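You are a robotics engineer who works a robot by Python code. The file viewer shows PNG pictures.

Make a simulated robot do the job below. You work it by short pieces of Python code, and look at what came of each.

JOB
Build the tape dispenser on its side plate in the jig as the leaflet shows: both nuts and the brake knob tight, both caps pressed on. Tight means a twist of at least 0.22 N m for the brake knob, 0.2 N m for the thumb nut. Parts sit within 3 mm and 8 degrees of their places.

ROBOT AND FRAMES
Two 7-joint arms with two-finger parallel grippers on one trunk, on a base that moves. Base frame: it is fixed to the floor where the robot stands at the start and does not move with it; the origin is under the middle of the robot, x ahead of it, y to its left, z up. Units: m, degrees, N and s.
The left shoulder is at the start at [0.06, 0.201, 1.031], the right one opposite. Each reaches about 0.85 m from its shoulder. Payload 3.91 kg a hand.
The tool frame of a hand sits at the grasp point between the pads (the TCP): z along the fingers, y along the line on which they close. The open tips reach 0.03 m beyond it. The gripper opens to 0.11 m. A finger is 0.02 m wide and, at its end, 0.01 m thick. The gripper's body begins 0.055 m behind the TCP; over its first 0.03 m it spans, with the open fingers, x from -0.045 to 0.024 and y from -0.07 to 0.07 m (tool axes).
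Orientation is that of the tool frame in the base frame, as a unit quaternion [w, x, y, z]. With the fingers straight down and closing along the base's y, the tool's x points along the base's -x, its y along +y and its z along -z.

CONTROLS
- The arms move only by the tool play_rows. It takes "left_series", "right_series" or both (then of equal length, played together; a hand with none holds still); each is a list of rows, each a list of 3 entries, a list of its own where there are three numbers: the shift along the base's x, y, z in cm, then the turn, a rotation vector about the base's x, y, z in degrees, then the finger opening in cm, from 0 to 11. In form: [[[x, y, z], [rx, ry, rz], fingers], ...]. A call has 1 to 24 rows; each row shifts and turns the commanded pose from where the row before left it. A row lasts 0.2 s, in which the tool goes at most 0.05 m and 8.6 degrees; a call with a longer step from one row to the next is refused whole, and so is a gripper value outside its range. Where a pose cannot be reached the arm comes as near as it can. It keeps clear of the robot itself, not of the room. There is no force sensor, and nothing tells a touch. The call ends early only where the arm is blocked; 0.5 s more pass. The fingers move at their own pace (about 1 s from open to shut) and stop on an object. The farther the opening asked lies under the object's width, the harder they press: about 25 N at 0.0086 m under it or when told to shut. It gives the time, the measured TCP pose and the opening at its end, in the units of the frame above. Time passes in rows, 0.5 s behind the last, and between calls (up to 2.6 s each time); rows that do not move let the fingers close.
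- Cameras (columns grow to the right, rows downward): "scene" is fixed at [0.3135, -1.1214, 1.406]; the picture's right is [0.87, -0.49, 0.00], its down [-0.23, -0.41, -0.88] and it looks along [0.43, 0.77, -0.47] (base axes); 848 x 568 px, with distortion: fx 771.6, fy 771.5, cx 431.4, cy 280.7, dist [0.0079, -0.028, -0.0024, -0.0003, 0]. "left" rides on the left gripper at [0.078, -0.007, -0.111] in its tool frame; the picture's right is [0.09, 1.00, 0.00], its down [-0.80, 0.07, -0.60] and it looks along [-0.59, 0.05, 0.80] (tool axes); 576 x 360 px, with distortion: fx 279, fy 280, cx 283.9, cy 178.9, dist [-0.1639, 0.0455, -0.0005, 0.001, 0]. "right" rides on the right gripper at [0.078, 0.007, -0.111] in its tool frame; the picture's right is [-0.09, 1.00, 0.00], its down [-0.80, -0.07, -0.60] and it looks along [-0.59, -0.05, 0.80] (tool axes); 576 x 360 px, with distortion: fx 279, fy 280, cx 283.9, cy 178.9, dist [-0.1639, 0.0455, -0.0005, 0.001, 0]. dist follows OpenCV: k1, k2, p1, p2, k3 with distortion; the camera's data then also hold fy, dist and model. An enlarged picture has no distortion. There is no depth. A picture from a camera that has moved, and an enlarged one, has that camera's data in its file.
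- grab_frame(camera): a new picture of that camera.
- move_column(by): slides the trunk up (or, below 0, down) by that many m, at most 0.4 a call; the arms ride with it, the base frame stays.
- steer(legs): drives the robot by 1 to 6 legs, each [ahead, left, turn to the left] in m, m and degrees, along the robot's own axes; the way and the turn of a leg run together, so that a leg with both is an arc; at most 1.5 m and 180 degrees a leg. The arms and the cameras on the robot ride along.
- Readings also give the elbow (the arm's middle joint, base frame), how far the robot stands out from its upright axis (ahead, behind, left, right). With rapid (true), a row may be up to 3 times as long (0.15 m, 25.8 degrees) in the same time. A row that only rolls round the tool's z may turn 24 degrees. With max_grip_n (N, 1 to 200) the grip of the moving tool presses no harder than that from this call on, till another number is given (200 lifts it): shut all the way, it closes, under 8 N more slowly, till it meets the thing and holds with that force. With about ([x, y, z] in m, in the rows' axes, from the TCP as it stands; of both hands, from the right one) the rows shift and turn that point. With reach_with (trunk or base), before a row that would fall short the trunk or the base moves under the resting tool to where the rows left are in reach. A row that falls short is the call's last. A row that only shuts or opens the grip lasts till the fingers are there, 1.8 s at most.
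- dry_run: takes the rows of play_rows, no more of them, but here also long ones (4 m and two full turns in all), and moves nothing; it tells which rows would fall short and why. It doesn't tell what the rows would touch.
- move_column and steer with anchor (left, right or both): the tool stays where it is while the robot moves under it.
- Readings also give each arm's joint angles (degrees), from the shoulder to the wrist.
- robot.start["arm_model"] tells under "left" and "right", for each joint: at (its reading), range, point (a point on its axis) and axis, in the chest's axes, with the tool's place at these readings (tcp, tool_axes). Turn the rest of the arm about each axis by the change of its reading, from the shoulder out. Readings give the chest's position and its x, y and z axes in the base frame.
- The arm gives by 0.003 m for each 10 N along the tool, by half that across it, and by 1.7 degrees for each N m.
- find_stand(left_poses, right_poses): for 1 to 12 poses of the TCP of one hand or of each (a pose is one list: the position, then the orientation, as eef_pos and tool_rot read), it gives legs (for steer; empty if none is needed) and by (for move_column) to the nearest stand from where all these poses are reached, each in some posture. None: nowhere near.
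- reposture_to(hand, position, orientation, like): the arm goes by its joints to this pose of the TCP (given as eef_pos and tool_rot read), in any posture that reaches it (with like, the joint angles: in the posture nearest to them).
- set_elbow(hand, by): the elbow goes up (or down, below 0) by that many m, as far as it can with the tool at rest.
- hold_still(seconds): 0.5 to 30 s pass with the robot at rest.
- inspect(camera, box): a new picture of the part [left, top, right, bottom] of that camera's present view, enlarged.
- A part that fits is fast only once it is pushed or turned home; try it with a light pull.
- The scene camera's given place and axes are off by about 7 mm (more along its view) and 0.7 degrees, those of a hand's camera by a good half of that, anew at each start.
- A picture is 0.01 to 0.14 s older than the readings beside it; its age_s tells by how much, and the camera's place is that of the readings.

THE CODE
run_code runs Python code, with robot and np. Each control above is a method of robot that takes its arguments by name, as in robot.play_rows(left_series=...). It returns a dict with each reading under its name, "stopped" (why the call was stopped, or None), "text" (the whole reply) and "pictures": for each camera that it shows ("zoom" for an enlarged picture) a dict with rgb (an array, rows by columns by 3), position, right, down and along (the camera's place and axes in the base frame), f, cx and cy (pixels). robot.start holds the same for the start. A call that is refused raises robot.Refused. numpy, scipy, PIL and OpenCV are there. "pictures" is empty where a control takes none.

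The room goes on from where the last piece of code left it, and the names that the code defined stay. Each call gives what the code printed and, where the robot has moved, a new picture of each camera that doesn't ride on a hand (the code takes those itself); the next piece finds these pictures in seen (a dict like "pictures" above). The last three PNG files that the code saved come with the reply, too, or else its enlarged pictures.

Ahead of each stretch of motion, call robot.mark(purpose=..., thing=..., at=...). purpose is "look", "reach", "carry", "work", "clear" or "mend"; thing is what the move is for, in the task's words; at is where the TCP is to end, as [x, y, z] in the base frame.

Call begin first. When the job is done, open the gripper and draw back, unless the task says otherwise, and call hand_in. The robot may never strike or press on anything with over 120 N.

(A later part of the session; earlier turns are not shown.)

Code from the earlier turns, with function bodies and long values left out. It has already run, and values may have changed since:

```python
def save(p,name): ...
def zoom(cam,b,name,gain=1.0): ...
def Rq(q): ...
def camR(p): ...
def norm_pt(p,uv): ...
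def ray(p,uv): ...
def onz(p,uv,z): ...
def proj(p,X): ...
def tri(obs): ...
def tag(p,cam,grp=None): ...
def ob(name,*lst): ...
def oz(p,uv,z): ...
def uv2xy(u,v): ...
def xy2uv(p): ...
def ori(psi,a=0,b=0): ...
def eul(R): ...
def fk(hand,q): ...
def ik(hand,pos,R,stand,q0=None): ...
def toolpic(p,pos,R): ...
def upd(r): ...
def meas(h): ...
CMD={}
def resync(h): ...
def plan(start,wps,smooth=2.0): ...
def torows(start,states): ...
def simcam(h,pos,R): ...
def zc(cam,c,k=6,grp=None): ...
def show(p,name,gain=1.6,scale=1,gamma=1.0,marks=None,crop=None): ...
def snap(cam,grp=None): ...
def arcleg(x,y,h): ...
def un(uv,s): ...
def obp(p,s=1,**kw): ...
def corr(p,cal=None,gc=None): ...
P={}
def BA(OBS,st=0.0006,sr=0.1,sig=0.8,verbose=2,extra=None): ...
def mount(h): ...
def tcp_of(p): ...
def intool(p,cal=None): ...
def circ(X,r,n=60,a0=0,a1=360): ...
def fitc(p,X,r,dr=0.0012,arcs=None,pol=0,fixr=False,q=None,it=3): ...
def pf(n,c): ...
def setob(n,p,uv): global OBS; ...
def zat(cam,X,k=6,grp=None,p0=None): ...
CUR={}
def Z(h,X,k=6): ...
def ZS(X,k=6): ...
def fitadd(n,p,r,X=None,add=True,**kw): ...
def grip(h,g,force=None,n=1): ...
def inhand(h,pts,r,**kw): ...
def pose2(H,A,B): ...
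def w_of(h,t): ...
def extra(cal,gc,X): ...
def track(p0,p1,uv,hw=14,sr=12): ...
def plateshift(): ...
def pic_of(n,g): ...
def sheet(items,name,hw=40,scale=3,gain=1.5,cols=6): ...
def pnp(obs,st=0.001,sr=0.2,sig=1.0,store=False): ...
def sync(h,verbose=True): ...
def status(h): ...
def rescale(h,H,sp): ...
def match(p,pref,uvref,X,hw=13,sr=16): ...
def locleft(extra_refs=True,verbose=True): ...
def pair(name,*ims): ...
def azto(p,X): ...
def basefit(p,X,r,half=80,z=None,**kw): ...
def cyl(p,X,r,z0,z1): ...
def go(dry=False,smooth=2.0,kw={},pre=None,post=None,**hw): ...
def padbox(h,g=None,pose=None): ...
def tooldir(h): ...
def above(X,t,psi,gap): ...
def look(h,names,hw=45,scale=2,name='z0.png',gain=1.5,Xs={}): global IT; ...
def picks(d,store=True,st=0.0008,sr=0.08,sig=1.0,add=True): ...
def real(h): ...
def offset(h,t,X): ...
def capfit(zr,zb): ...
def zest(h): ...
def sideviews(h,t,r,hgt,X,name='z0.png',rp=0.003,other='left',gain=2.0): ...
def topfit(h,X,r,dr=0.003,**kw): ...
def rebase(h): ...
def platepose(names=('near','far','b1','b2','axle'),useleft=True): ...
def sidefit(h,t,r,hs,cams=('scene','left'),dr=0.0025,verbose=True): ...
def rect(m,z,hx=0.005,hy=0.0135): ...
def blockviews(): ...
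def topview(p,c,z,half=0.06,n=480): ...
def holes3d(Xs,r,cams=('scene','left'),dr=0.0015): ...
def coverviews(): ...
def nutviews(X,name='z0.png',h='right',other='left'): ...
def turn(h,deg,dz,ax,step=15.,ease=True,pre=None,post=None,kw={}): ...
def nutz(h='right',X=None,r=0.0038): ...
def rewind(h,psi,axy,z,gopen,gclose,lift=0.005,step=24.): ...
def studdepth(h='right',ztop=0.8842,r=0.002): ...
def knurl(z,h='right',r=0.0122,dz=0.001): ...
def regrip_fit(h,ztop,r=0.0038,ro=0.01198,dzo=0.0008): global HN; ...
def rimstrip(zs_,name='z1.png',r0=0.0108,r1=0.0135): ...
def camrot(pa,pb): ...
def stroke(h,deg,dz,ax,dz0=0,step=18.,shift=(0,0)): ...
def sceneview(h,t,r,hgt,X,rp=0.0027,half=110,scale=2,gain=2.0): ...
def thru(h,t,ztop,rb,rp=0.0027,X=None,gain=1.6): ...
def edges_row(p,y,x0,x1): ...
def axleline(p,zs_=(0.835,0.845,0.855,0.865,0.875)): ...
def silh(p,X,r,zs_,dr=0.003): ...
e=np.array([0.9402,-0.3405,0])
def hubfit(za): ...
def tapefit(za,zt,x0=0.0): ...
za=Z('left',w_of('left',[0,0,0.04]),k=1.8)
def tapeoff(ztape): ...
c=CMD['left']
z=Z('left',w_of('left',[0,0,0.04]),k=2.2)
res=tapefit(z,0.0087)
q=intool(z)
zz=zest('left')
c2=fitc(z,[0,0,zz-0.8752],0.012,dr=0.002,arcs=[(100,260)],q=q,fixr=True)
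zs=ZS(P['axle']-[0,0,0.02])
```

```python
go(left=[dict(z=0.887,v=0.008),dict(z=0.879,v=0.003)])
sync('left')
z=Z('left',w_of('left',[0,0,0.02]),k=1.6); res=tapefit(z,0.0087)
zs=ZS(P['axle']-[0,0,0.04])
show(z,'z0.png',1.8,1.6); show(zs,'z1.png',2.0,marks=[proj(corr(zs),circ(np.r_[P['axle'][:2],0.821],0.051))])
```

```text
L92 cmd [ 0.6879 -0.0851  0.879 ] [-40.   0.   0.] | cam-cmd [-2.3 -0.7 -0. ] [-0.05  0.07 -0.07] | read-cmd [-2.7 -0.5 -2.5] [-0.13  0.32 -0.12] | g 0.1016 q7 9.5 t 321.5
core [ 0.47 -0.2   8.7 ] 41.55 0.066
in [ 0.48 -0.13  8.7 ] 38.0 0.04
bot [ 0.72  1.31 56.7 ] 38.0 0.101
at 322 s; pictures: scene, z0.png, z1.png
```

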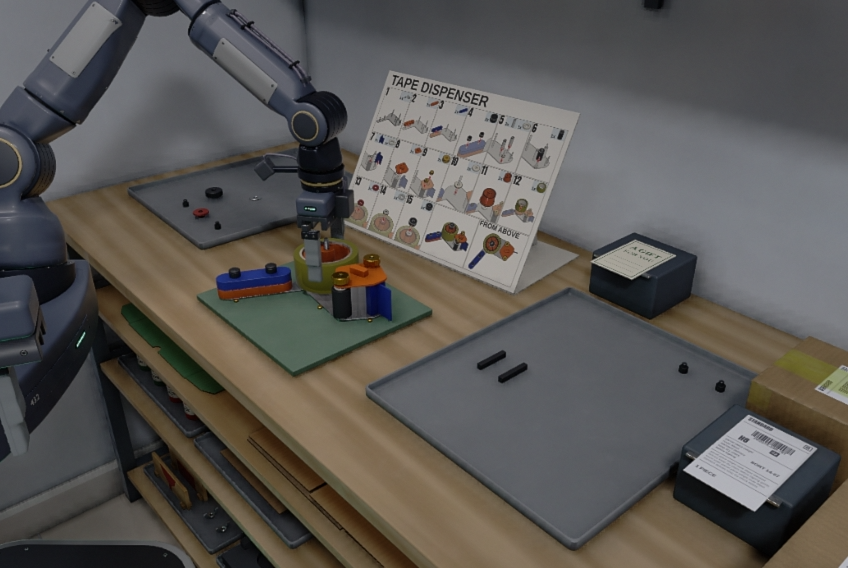

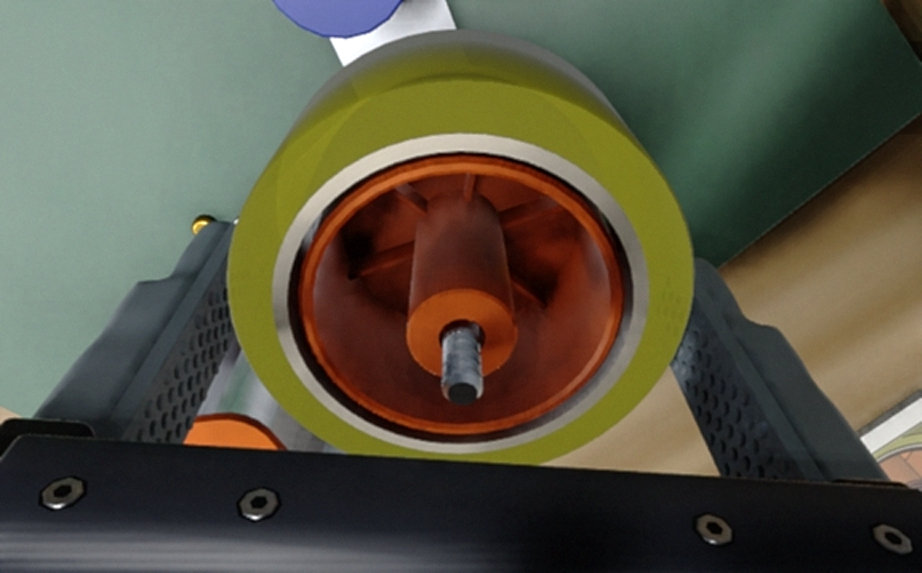

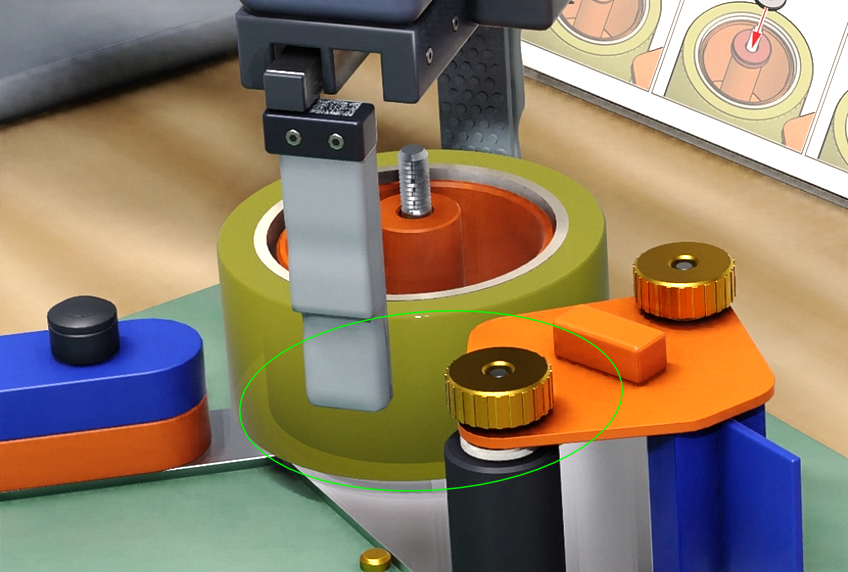

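```python
zs0=zs
robot.mark(purpose='clear',thing='tape roll',at=[0.688,-0.085,0.94])
go(pre=0.11,left=[dict(z=0.905,v=0.015),dict(z=0.94,v=0.03)])
sync('left')
zs=ZS(P['axle']-[0,0,0.04])
z=Z('left',np.r_[P['axle'][:2],0.865],k=2.5); q=intool(z); zz=zest('left')
c1=fitc(z,[0,0,zz-0.870],0.0415,dr=0.003,q=q); print('core',(c1['X']*1000).round(2),c1['r'],c1['mad'])
show(z,'z0.png',1.8,1.6,marks=[c1['ring']]); show(zs,'z1.png',2.0,marks=[proj(corr(zs),circ(np.r_[P['axle'][:2],0.8215],0.051)),proj(corr(zs),circ(np.r_[P['axle'][:2],0.8695],0.051))])
print('tape',silh(zs,P['axle'],0.051,0.8215+np.arange(0.03,0.045,0.005),0.003)); print('axle',silh(zs,P['axle'],0.004,[0.882,0.885,0.888],0.0015))
```

```text
L93 cmd [ 0.6879 -0.0851  0.94  ] [-40.   0.   0.] | cam-cmd [-0.5 -0.3 -0.3] [-0.    0.18 -0.09] | read-cmd [-0.6 -0.8 -2.2] [-0.13  0.32 -0.12] | g 0.1102 q7 6.8 t 323.6
core [ 2.87 -0.69 69.07] 0.0409750823085951 0.034945892030732034
tape [(np.float64(0.8515), -2.25, 101.7), (np.float64(0.8565), -2.35, 101.7), (np.float64(0.8615), -2.4, 101.8)]
axle [(0.882, -0.4, 8.1), (0.885, 0.2, 5.4), (0.888, 0.43, 5.85)]
at 324 s; pictures: scene, z0.png, z1.png
```

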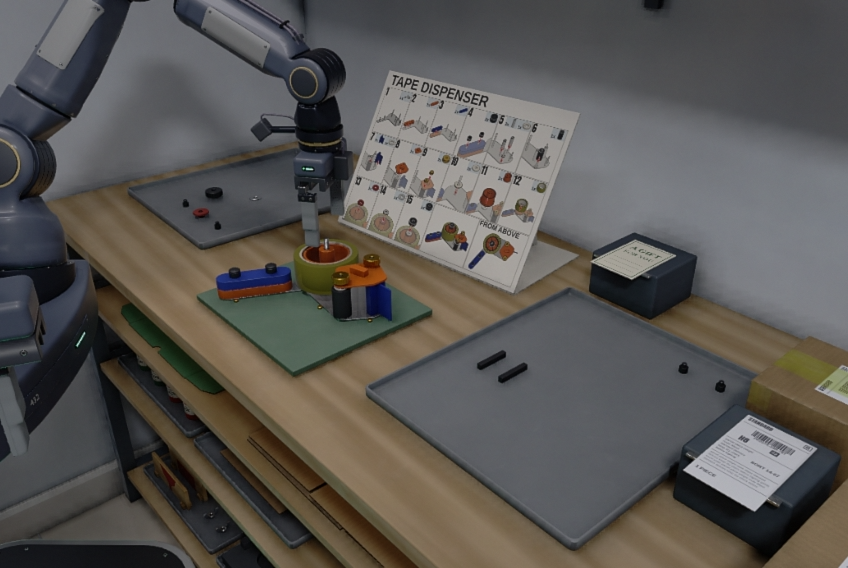

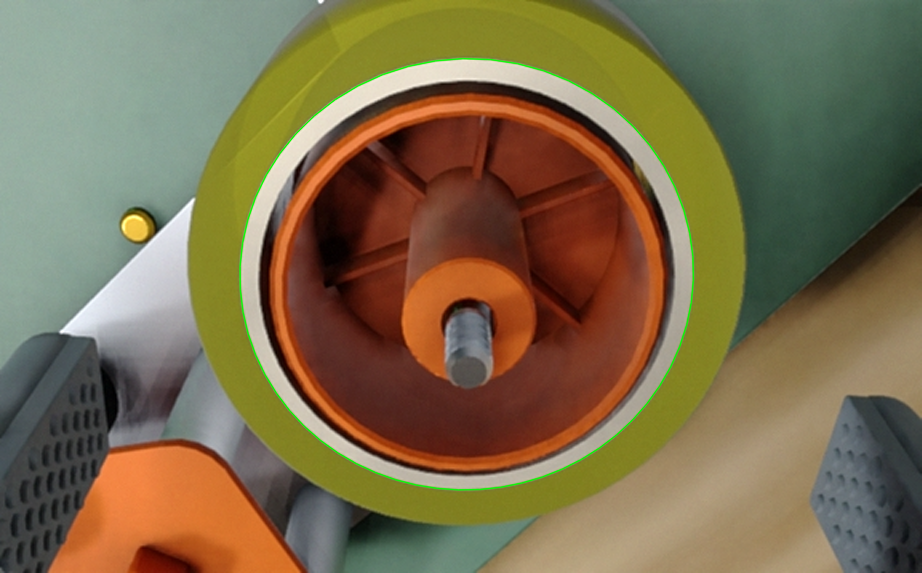

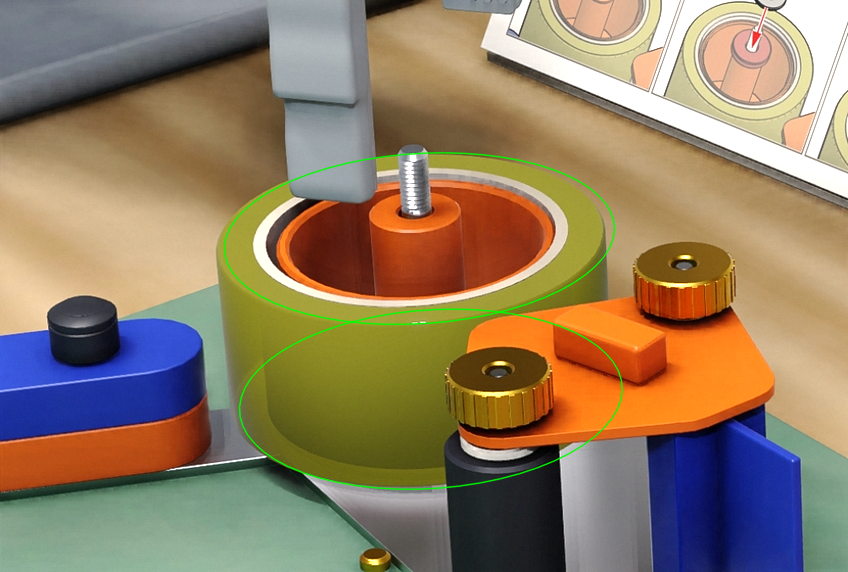

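```python
robot.mark(purpose='reach',thing='red washer',at=[0.575,0.300,0.840])
go(left=[dict(p=[0.582,0.27,0.915],psi=-20,g=0.046,v=0.05),dict(p=[0.5765,0.3005,0.875],v=0.025),dict(z=0.861,v=0.007)])
sync('left')
b=topfit('left',np.array([0.5755,0.2995,0.8155]),0.015,dr=0.004,arcs=[(90,270)])
z=b['pic']; q=intool(z)
c1=fitc(z,b['X'],0.015,dr=0.0012,q=q,arcs=[(80,280)]); print((c1['X']*1000).round(2),c1['r'],c1['mad'])
show(z,'z0.png',1.8,1.5,marks=[c1['ring']]); zs=ZS(P['red']); show(zs,'z1.png',2.0,2,crop=[270,150,580,400])
```

```text
L94 cmd [0.5765 0.3005 0.861 ] [-20.   0.   0.] | cam-cmd [-1.7 -0.6 -1.3] [-0.19  0.08 -0.24] | read-cmd [-3.6 -0.8 -2.9] [-0.39  0.23 -0.04] | g 0.0462 q7 -44.8 t 327.2
in tool mm [-1.51  2.18 43.68] mad 0.025
[-1.52  2.17 43.68] 0.014990060074469057 0.02626027683382253
at 327 s; pictures: scene, z0.png, z1.png
```

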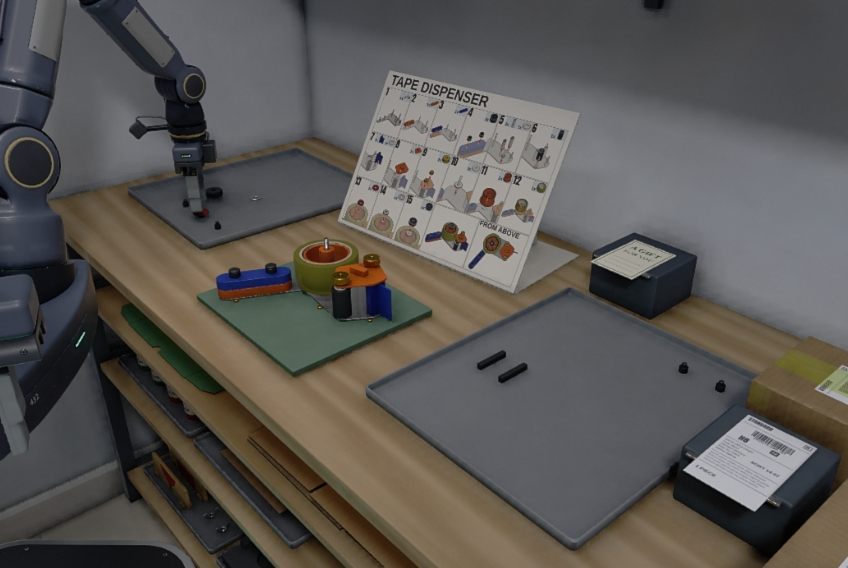

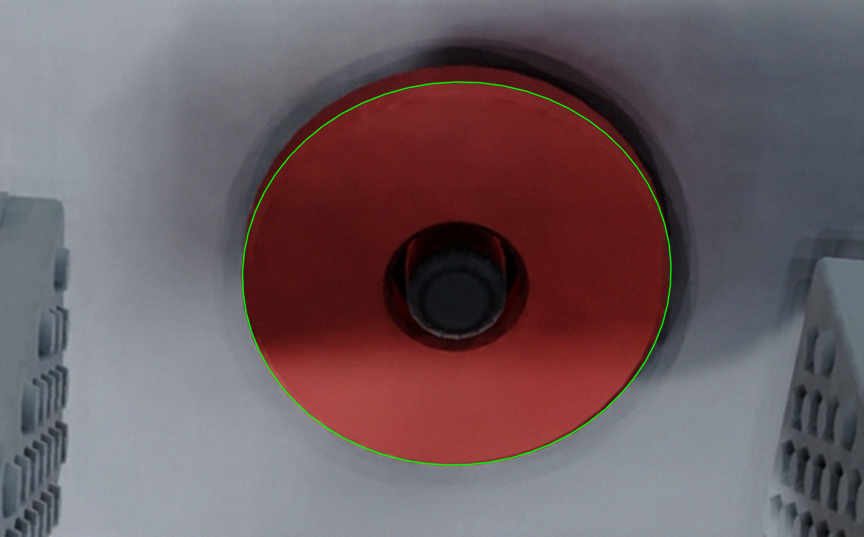

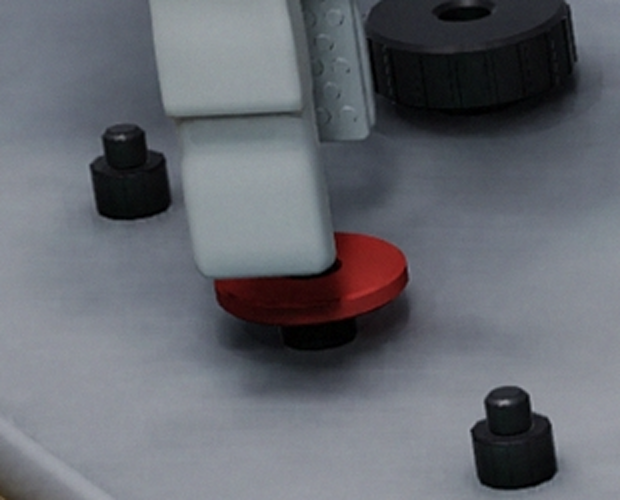

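```python
dd=ori(-20)@np.array([-0.0012,0.0018,0]); c=CMD['left']
go(left=[dict(p=[c[0]+dd[0],c[1]+dd[1],0.850],v=0.006),dict(z=0.8418,v=0.004,g=0.040)],post=0.019)
sync('left')
b=topfit('left',np.r_[w_of('left',[0,0,0.0245])[:2],0.8155],0.015,dr=0.002,arcs=[(130,230)])
z=b['pic']; q=intool(z)
c1=fitc(z,b['X'],0.015,dr=0.0008,q=q,arcs=[(115,245)],fixr=True); print((c1['X']*1000).round(2),c1['r'],c1['mad'])
show(z,'z0.png',1.8,1.5,marks=[c1['ring']]); zs=ZS(P['red']); show(zs,'z1.png',2.0,2,crop=[270,150,580,400])
```

```text
L95 cmd [0.5782 0.3018 0.8418] [-20.   0.   0.] | cam-cmd [-0.5 -0.7 -0.4] [-0.15  0.33 -0.03] | read-cmd [-2.7 -1.8 -1.1] [-0.15  0.43 -0.19] | g 0.0289 q7 -44.2 t 329.2
in tool mm [-0.57  0.   25.87] mad 0.022
[-0.57 -0.01 25.87] 0.015 0.04025464892183986
at 329 s; pictures: scene, z0.png, z1.png
```

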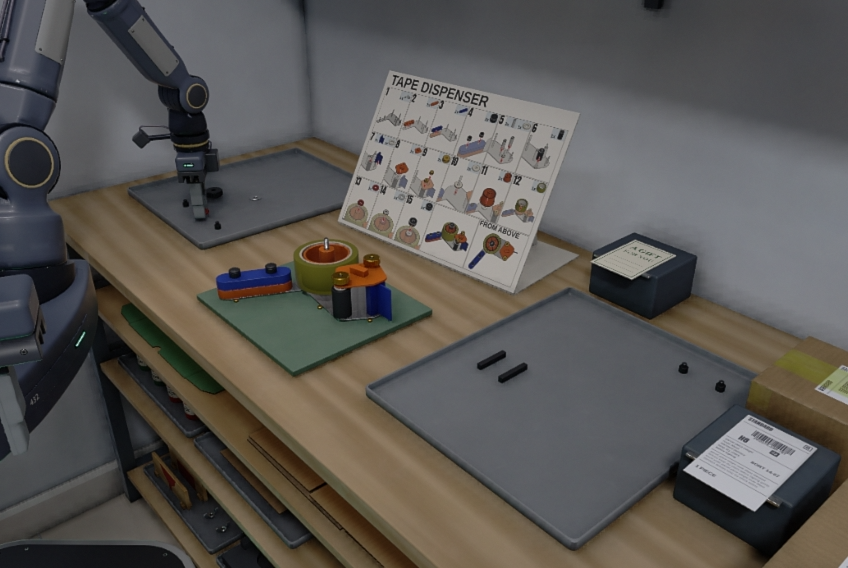

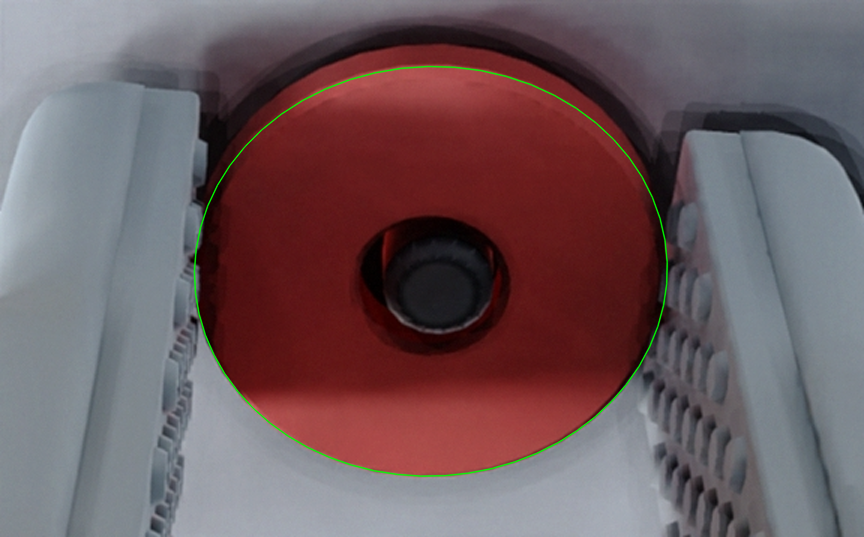

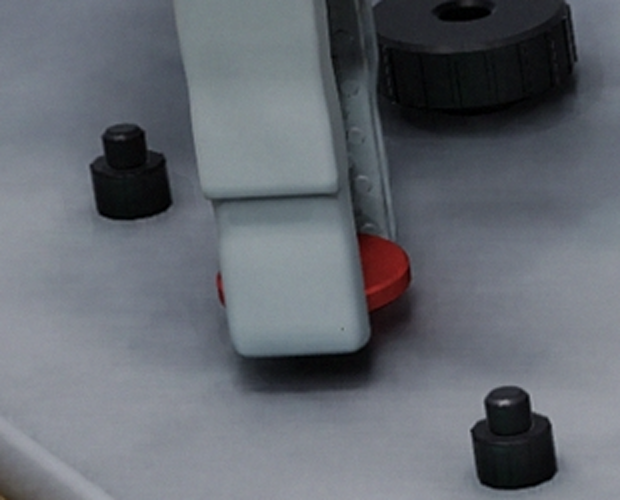

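```python
HC=np.array([-0.0005,0.0,0.0287])
robot.mark(purpose='carry',thing='red washer',at=[0.6855,-0.086,0.905])
go(left=[dict(z=0.856,v=0.008),dict(p=[0.59,0.26,0.935],v=0.04),dict(p=[0.6862,-0.0848,0.950],v=0.05),dict(z=0.933,v=0.005)])
sync('left')
def washfit(r,zt,x0=0.0):
    z=Z('left',w_of('left',[0,0,zt])); q=intool(z)
    c1=fitc(z,[x0,0,zt],r,dr=0.001,q=q,arcs=[(115,245)],fixr=True); print('washer top in tool',(c1['X']*1000).round(2),round(c1['mad'],3)); c1['pic']=z; return c1
c1=washfit(0.015,0.0255,-0.0005); z=c1['pic']; q=intool(z)
hs=zest('left')-0.8945; print(hs)
show(z,'z0.png',2.2,1.5,marks=[c1['ring'],proj(q,circ([c1['X'][0],c1['X'][1],hs],0.0027))])
zs=ZS(P['axle']); show(zs,'z1.png',2.0,3,crop=[290,170,560,390],marks=[proj(corr(zs),[P['axle'],P['axle']-[0,0,.02]])])
print('axle',silh(zs,P['axle'],0.004,[0.878,0.880,0.882,0.884],0.0012))
```

```text
L96 cmd [ 0.6862 -0.0848  0.933 ] [-20.   0.   0.] | cam-cmd [ 0.1 -0.8 -0.8] [-0.17  0.04  0.01] | read-cmd [-1.7 -1.4  0.5] [-0.28  0.13  0.09] | g 0.0289 q7 26.6 t 332.9
washer top in tool [-0.31 -0.07 25.5 ] 0.022
0.0386252928776879
axle [(0.878, -0.62, 7.8), (0.88, -0.48, 8.0), (0.882, -0.42, 7.88), (0.884, -0.56, 8.16)]
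at 333 s; pictures: scene, z0.png, z1.png
```

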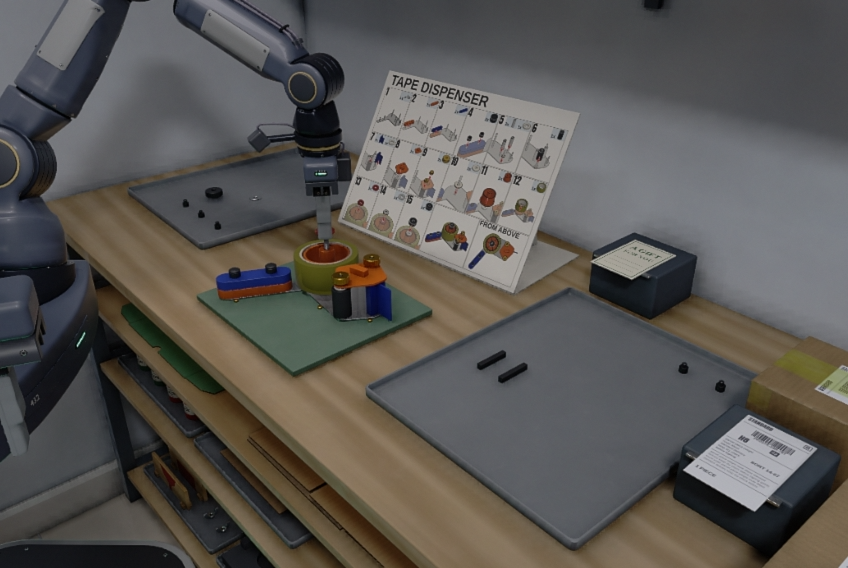

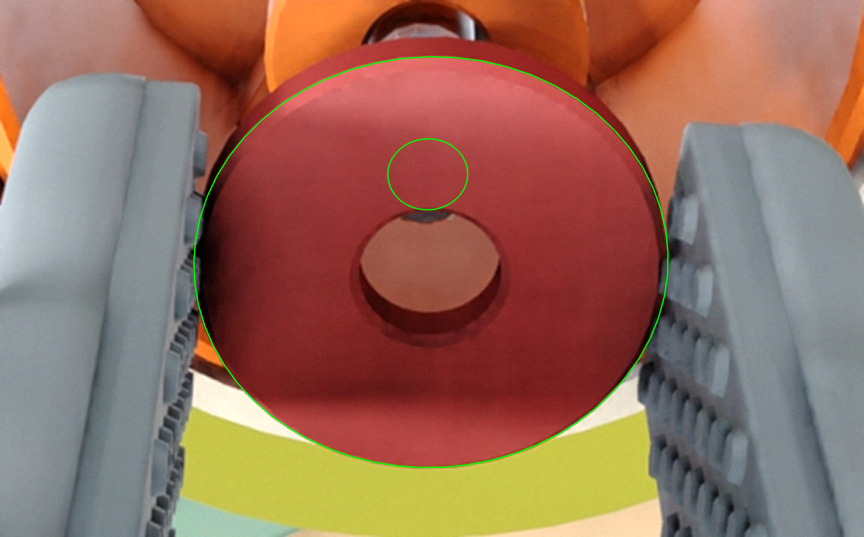

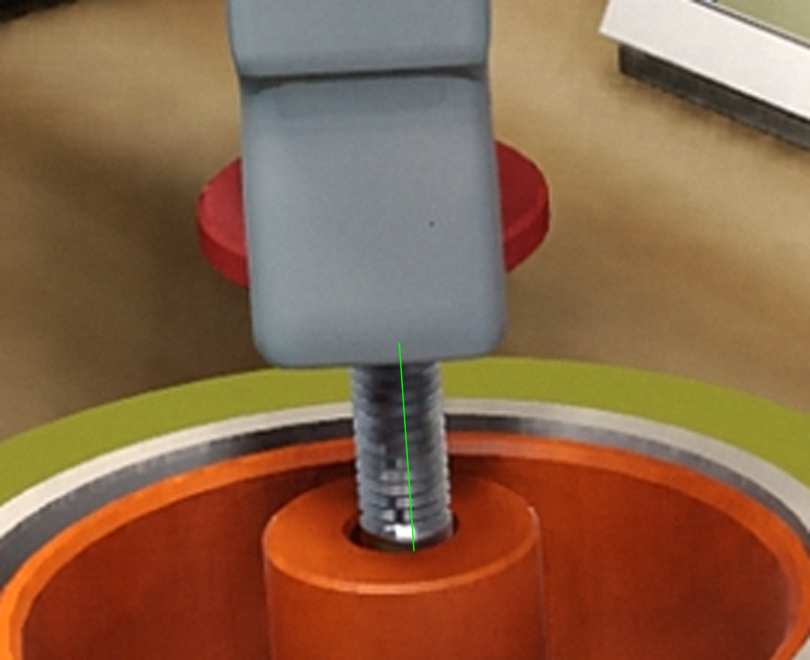

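```python
P['axle']=P['axle']-0.0005*e
c=CMD['left']
go(left=[dict(p=[c[0]+0.0004,c[1]-0.0001,c[2]-0.015],v=0.003)])
sync('left')
c1=washfit(0.015,0.0255,-0.0005); z=c1['pic']; q=intool(z)
hs=zest('left')-0.8945; print(hs)
zs=ZS(P['axle'])
pair('z0.png',show(z,None,2.2,1,marks=[c1['ring'],proj(q,circ([c1['X'][0],c1['X'][1],hs],0.0027))]),show(zs,None,2.0,2,crop=[290,190,560,390]))
```

```text
L97 cmd [ 0.6866 -0.0849  0.918 ] [-20.   0.   0.] | cam-cmd [-3.1 -1.3  2.3] [-0.13  0.01 -0.02] | read-cmd [-1.4 -2.2 -0.5] [-0.28  0.13  0.09] | g 0.0289 q7 27.2 t 334.9
washer top in tool [-0.36 -0.09 25.5 ] 0.042
0.0246903448591268
at 335 s; pictures: scene, z0.png
```

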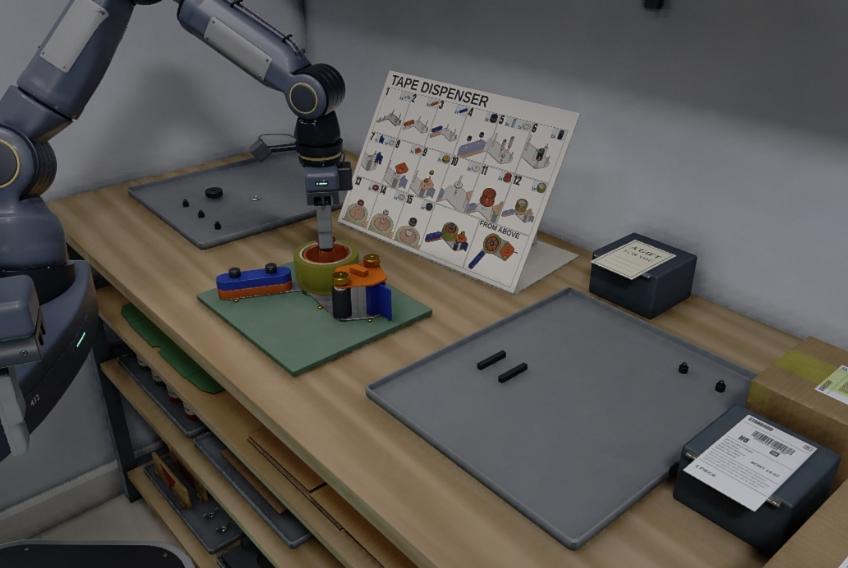

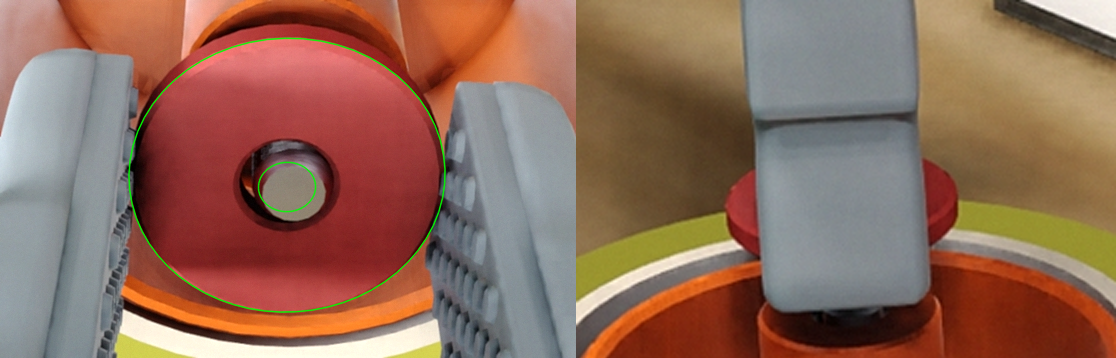

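```python
go(left=[dict(dp=[0.0001,0.0003,-0.013],v=0.004)])
sync('left')
c1=washfit(0.015,0.0255,-0.0005); z=c1['pic']; q=intool(z)
hs=zest('left')-0.8945; print(hs)
zs=ZS(P['axle'])
pair('z0.png',show(z,None,2.2,1,marks=[c1['ring'],proj(q,circ([c1['X'][0],c1['X'][1],hs],0.0027))]),show(zs,None,2.0,2,crop=[290,220,560,420]))
```

```text
L98 cmd [ 0.6867 -0.0846  0.905 ] [-20.   0.   0.] | cam-cmd [-1.4 -0.3  0.8] [-0.11 -0.25 -0.  ] | read-cmd [-2.1 -0.8  1. ] [-0.04 -0.15 -0.21] | g 0.0289 q7 27.5 t 336.3
washer top in tool [-0.36 -0.11 25.5 ] 0.04
0.011720489442215265
at 336 s; pictures: scene, z0.png
```

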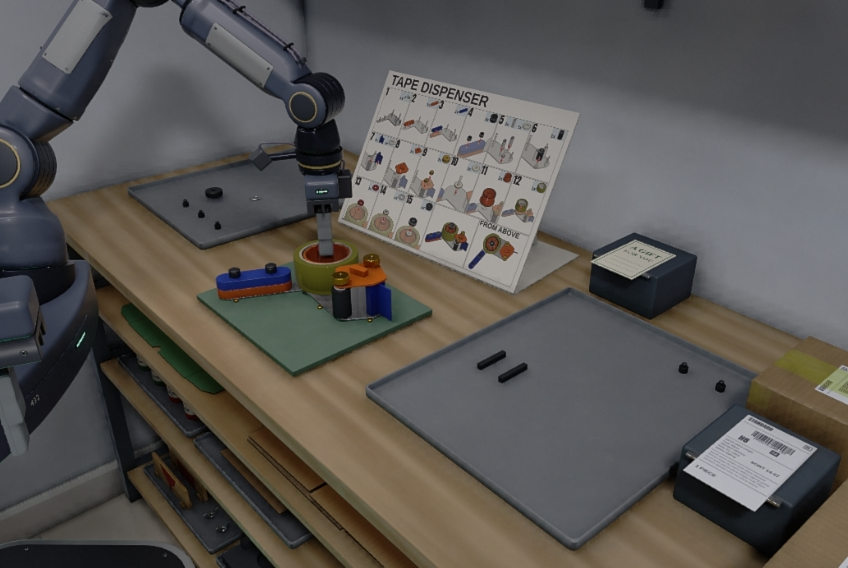

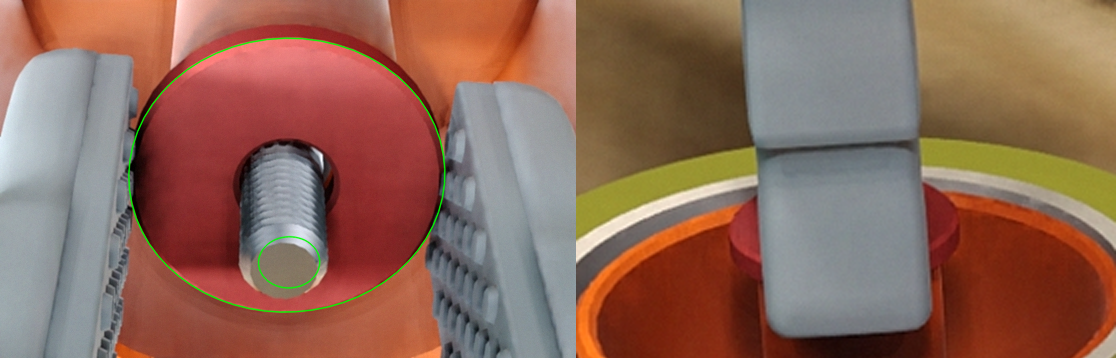

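```python
robot.mark(purpose='clear',thing='red washer',at=[0.686,-0.085,0.94])
go(pre=0.040,left=[dict(z=0.94,v=0.02)])
sync('left')
z=Z('left',np.r_[P['axle'][:2],0.882],k=5); zs=ZS(P['axle'])
pair('z0.png',show(z,None,2.0,1),show(zs,None,2.0,2,crop=[290,240,560,440],marks=[proj(corr(zs),circ(np.r_[P['axle'][:2],0.8784],0.015))]))
for n,V,zz,r in [('steel',V_steel,0.806,0.013),('knob',V_knob,0.8205,0.017)]:
    best=None
    for dx in (-0.002,0,0.002):
        for dy in (-0.004,-0.002,0,0.002):
            c_=fitc(V,[P[n][0]+dx,P[n][1]+dy,zz],r,dr=0.0015)
            if best is None or c_['mad']<best['mad']: best=c_
    print(n,best['X'].round(4),best['r'],best['mad']); globals()['F_'+n]=best
zs=ZS(P['steel']); 
pair('z1.png',show(V_steel,None,1.8,1,marks=[F_steel['ring']]),show(V_knob,None,2.5,1,marks=[F_knob['ring']]))
show(zs,'z2.png',2.0,4,crop=[340,230,510,340],marks=[proj(corr(zs),circ(F_steel['X'],F_steel['r']))])
```

```text
L99 cmd [ 0.6867 -0.0846  0.94  ] [-20.   0.   0.] | cam-cmd [-2.5 -2.3  1.3] [-0.13  0.21 -0.02] | read-cmd [-4.  -1.9 -1. ] [-0.17  0.23 -0.04] | g 0.0399 q7 26.3 t 338.1
steel [0.6978 0.3427 0.806 ] 0.013122541272173773 0.059637542494392695
knob [0.6253 0.3901 0.8205] 0.01690600398319319 0.06795585594220228
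at 338 s; pictures: scene, z0.png, z1.png, z2.png
```

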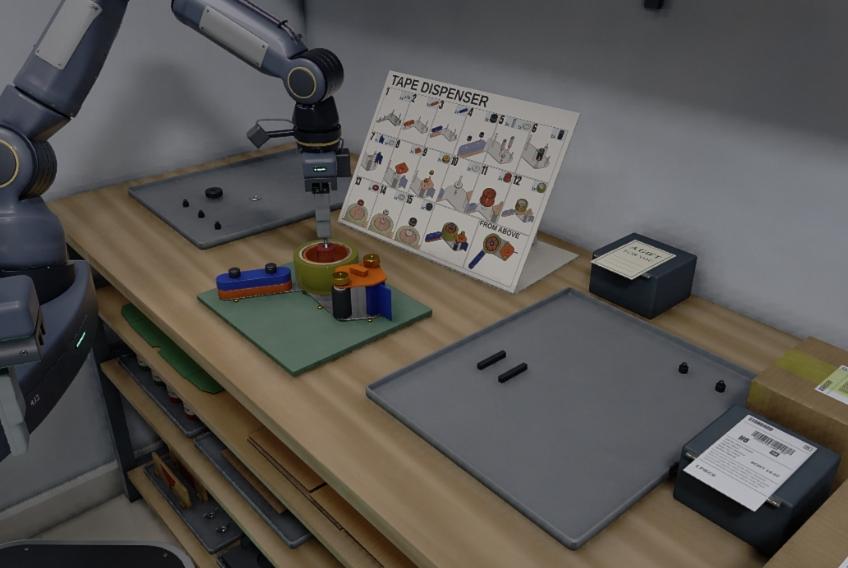

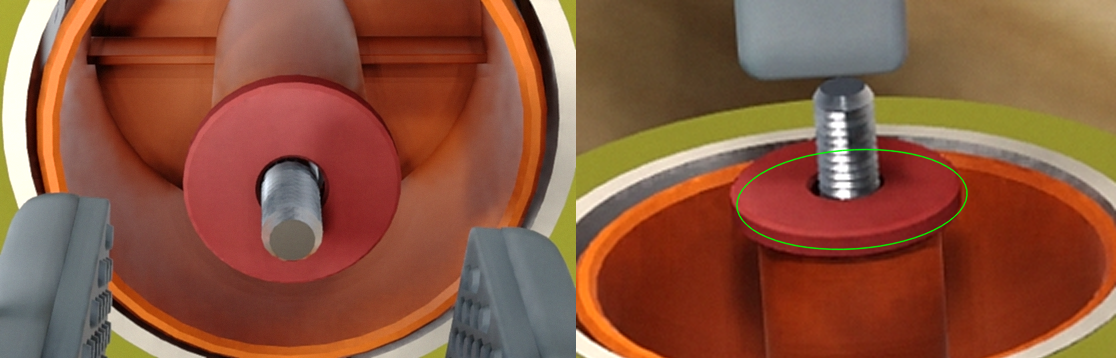

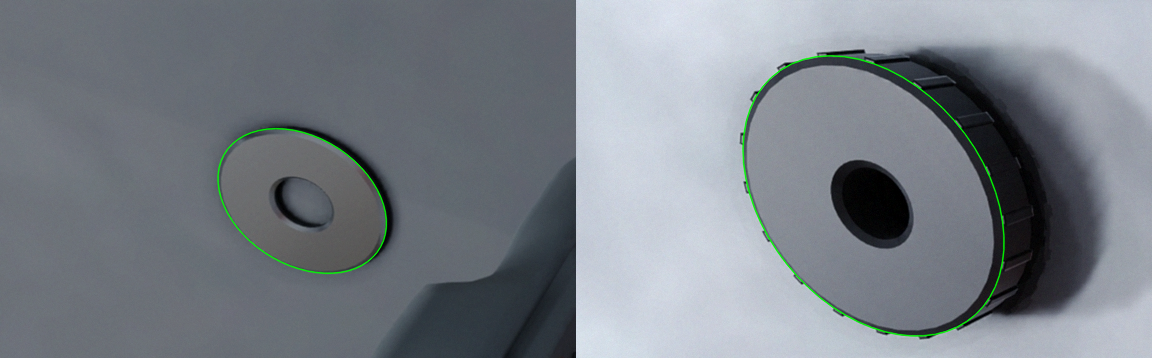

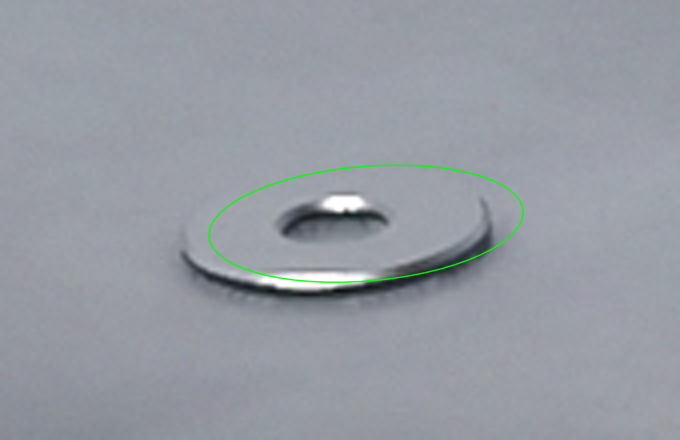

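```python
robot.mark(purpose='reach',thing='steel washer',at=[0.697,0.343,0.835])
go(left=[dict(p=[0.697,0.31,0.915],g=0.040,v=0.05),dict(p=[0.6982,0.3442,0.866],v=0.025),dict(z=0.849,v=0.006)])
sync('left')
b=topfit('left',np.array([0.697,0.343,0.806]),0.013,dr=0.004)
z=b['pic']; q=intool(z)
c1=fitc(z,b['X'],0.013,dr=0.0008,q=q,arcs=[(80,280)]); print((c1['X']*1000).round(2),c1['r'],c1['mad'])
show(z,'z0.png',1.8,1.5,marks=[c1['ring']]); zs=ZS(P['steel']); show(zs,'z1.png',2.0,3,crop=[300,150,550,350])
```

```text
L100 cmd [0.6982 0.3442 0.849 ] [-20.   0.   0.] | cam-cmd [-1.8 -1.1 -1.4] [-0.11  0.26 -0.  ] | read-cmd [-2.1 -1.2 -2.6] [-0.04  0.45 -0.08] | g 0.0399 q7 -38.8 t 341.5
in tool mm [ 0.46 -0.65 41.32] mad 0.065
[ 0.8  -0.67 41.32] 0.012942439666941193 0.06302823320621359
at 342 s; pictures: scene, z0.png, z1.png
```

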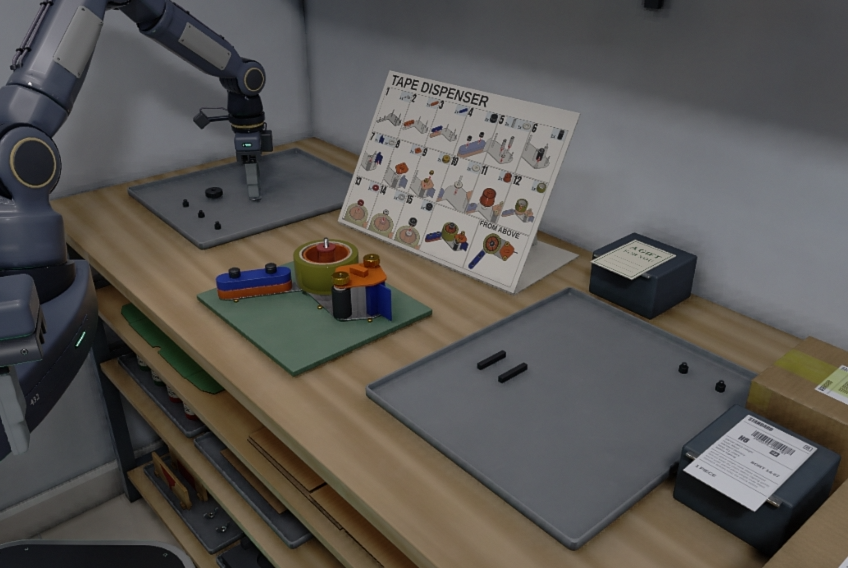

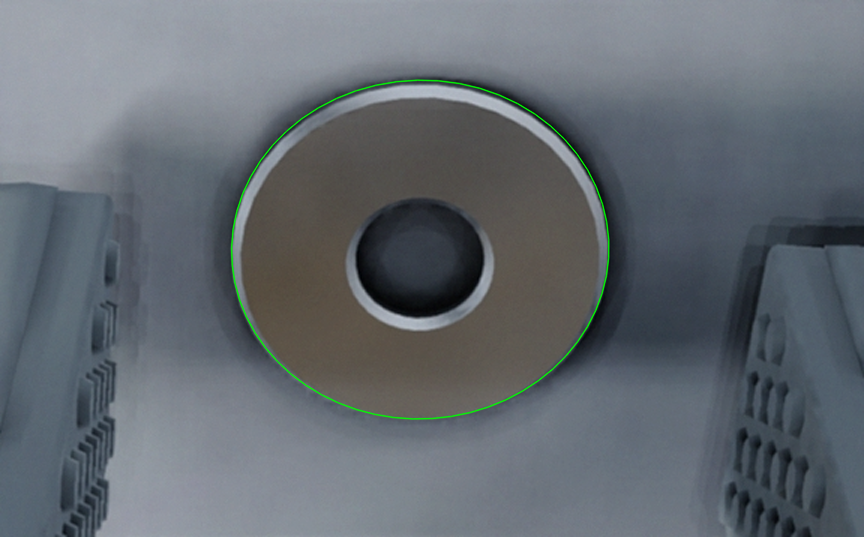

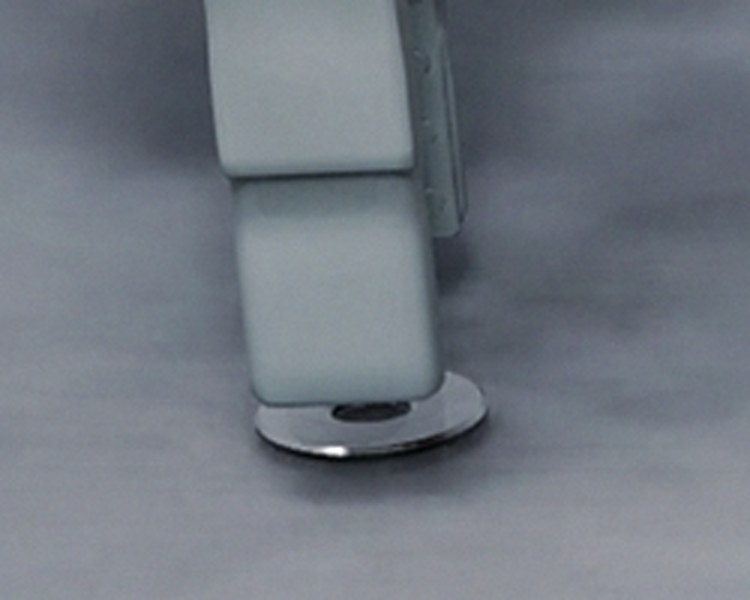

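```python
a,R=tcp_of(CUR['left']); qs=corr(zs)
ct=fitc(z,[0.0003,-0.00065,0.0413],0.0123,dr=0.0004,q=q,arcs=[(-70,70)],fixr=False); ci=fitc(z,[0.0003,-0.00065,0.0413],0.005,dr=0.0004,q=q,arcs=[(100,260)]); print(ct['X'],ct['r'],ci['X'],ci['r'])
W=a+R@np.array([0.0003,-0.00065,0.0413])
cs=fitc(zs,W,0.013,dr=0.002,arcs=[(-40,40),(140,200)],fixr=True); print(cs['X']-W,cs['mad'])
g=0.0399
pb=padbox('left')
tipo=[a+R@np.array(t) for t in [(-.01,-g/2-.010,0.0),(-.01,-g/2-.010,0.0298),(.01,-g/2-.010,0.0298),(.01,-g/2-.010,0.0)]]
show(zs,'z1.png',2.0,4,crop=[350,190,520,330],marks=[proj(qs,circ(W,0.013)),proj(qs,pb[0]),proj(qs,tipo)])
```

```text
[ 0.0002 -0.0006  0.0413] 0.012306357143387214 [ 0.0002 -0.0006  0.0413] 0.005091708541743049
[-0.0007 -0.0002  0.    ] 0.26249616299379824
at 342 s; pictures: z1.png
```

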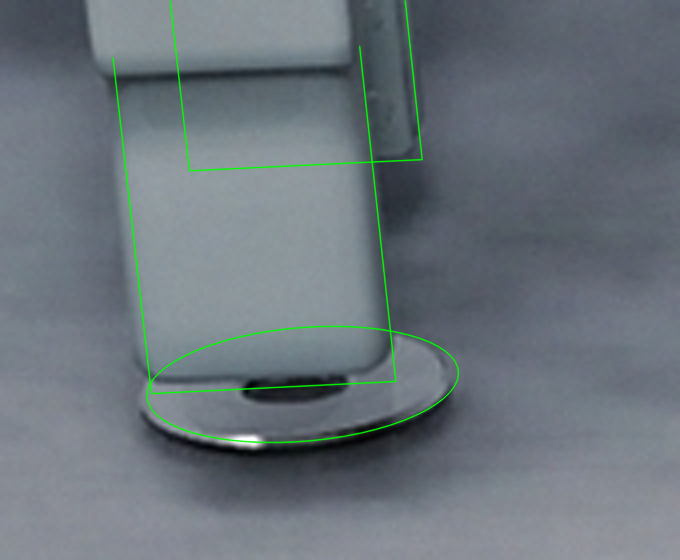

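```python
c=CMD['left']
go(left=[dict(p=[c[0]-0.0002,c[1]-0.0003,c[2]-0.010],v=0.005,g=0.035),dict(z=c[2]-0.0144,v=0.002)])
sync('left')
z=Z('left',w_of('left',[0,0,0.0284])); q=intool(z)
for zz in (0.0284,):
    ct=fitc(z,[0.0,-0.0003,zz],0.0123,dr=0.001,q=q,arcs=[(-70,70)]); ci=fitc(z,ct['X'],0.005,dr=0.0006,q=q,arcs=[(100,260)]); co=fitc(z,ct['X'],0.013,dr=0.0005,q=q,arcs=[(80,280)])
    print([((k['X']*1000).round(2),round(k['r']*1000,2)) for k in (ct,ci,co)])
show(z,'z0.png',1.8,1.5,marks=[ct['ring']]); zs=ZS(P['steel']); show(zs,'z1.png',2.0,4,crop=[350,190,520,330],marks=[proj(qs,circ(W,0.013))]+[proj(qs,b_) for b_ in padbox('left')])
```

```text
L101 cmd [0.698  0.3439 0.8346] [-20.   0.   0.] | cam-cmd [-1.1  1.  -0.1] [-0.08  0.13 -0.08] | read-cmd [-3.5  0.8 -0.8] [-0.04  0.21 -0.15] | g 0.0347 q7 -38.9 t 343.2
[(array([-0.21, -1.36, 28.4 ]), np.float64(13.01)), (array([-0.19, -1.35, 28.4 ]), np.float64(4.37)), (array([ 0.14, -1.36, 28.4 ]), np.float64(13.01))]
at 343 s; pictures: scene, z0.png, z1.png
```

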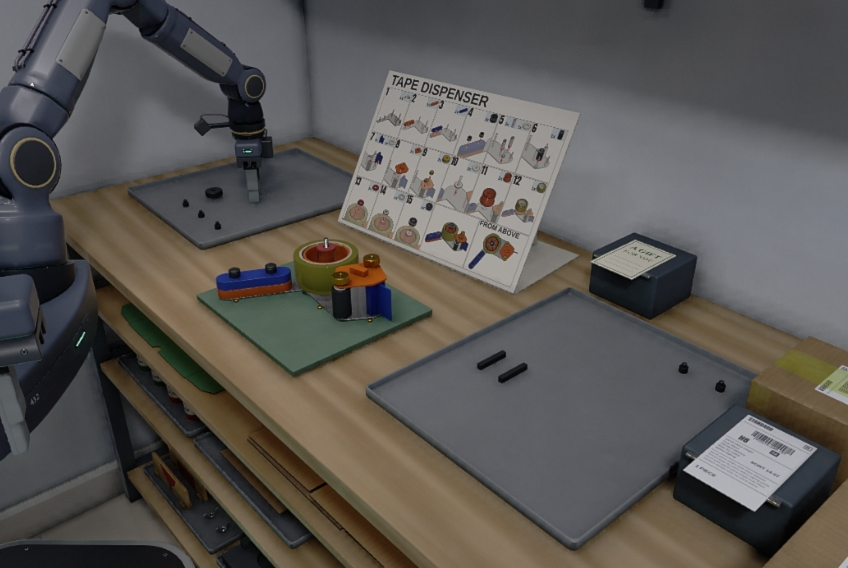

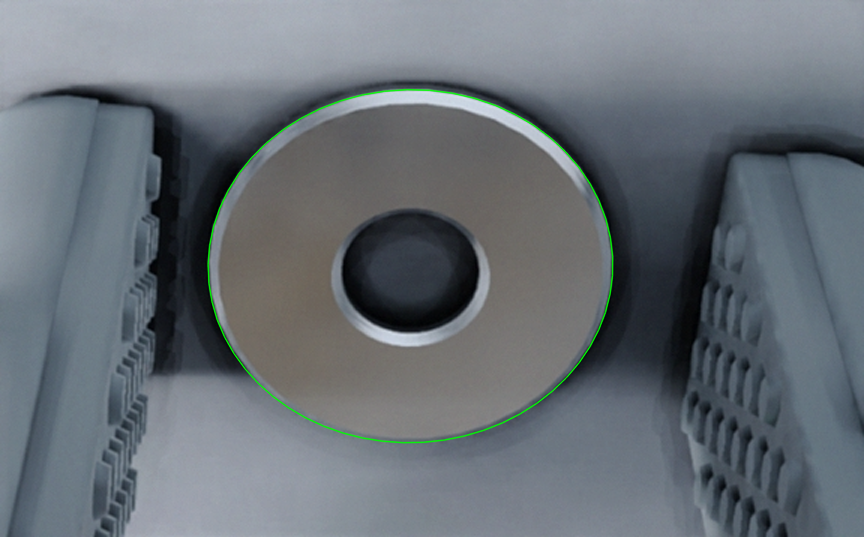

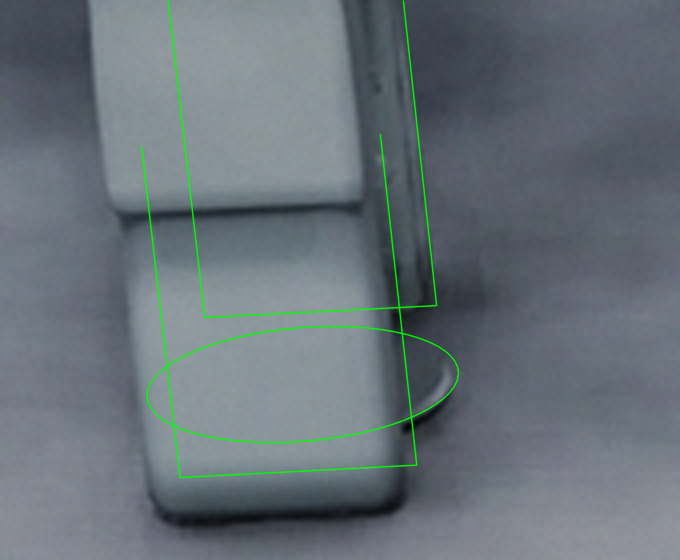

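```python
grip('left',0.020)
sync('left')
c1=washfit(0.013,0.0286,0.0); z=c1['pic']
show(z,'z0.png',1.8,1.5,marks=[c1['ring']])
```

```text
opening 0.0246 None t 344.4
L102 cmd [0.698  0.3439 0.8346] [-20.   0.   0.] | cam-cmd [-1.4  0.6 -0.2] [-0.08  0.14 -0.02] | read-cmd [-3.8  0.4 -0.9] [-0.04  0.34 -0.06] | g 0.0246 q7 -38.8 t 344.4
washer top in tool [-0.38 -0.15 28.6 ] 0.07
at 344 s; pictures: scene, z0.png
```

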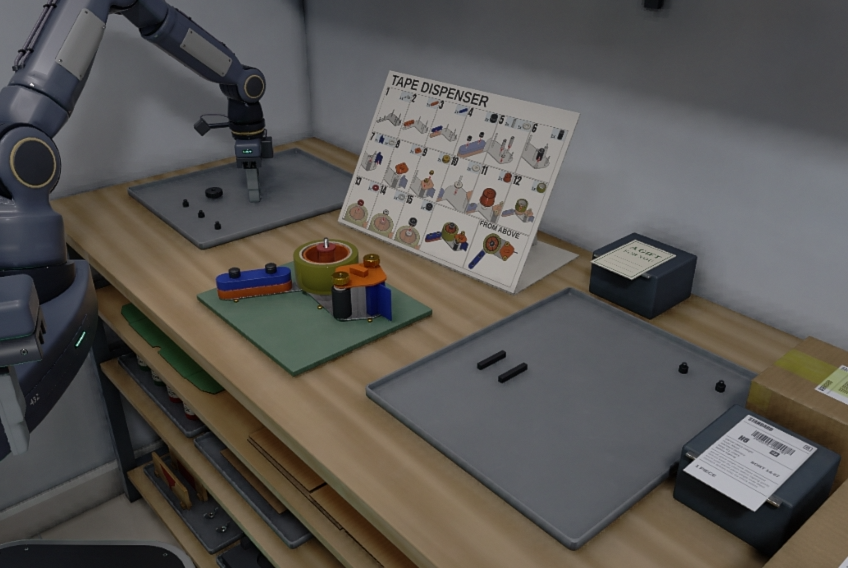

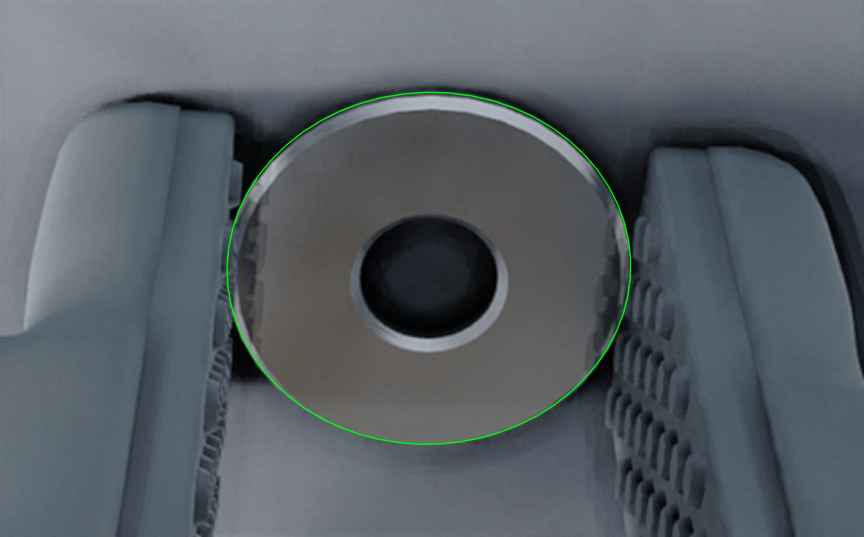

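```python
HC=np.array([-0.0005,-0.0001,0.030])
robot.mark(purpose='carry',thing='steel washer',at=[0.685,-0.086,0.911])
go(left=[dict(z=0.842,v=0.004),dict(p=[0.698,0.338,0.87],v=0.015)])
sync('left')
c1=washfit(0.013,0.0286,0.0); z=c1['pic']
zs=ZS(w_of('left',HC))
pair('z0.png',show(z,None,1.8,1,marks=[c1['ring']]),show(zs,None,2.0,2,crop=[290,190,560,390]))
```

```text
L103 cmd [0.698 0.338 0.87 ] [-20.   0.   0.] | cam-cmd [-0.7  1.  -0.4] [-0.06  0.16 -0.05] | read-cmd [-1.3  0.6 -1.5] [-0.04  0.34 -0.06] | g 0.0246 q7 -38.5 t 346.0
washer top in tool [-0.32  0.05 28.6 ] 0.089
at 346 s; pictures: scene, z0.png
```

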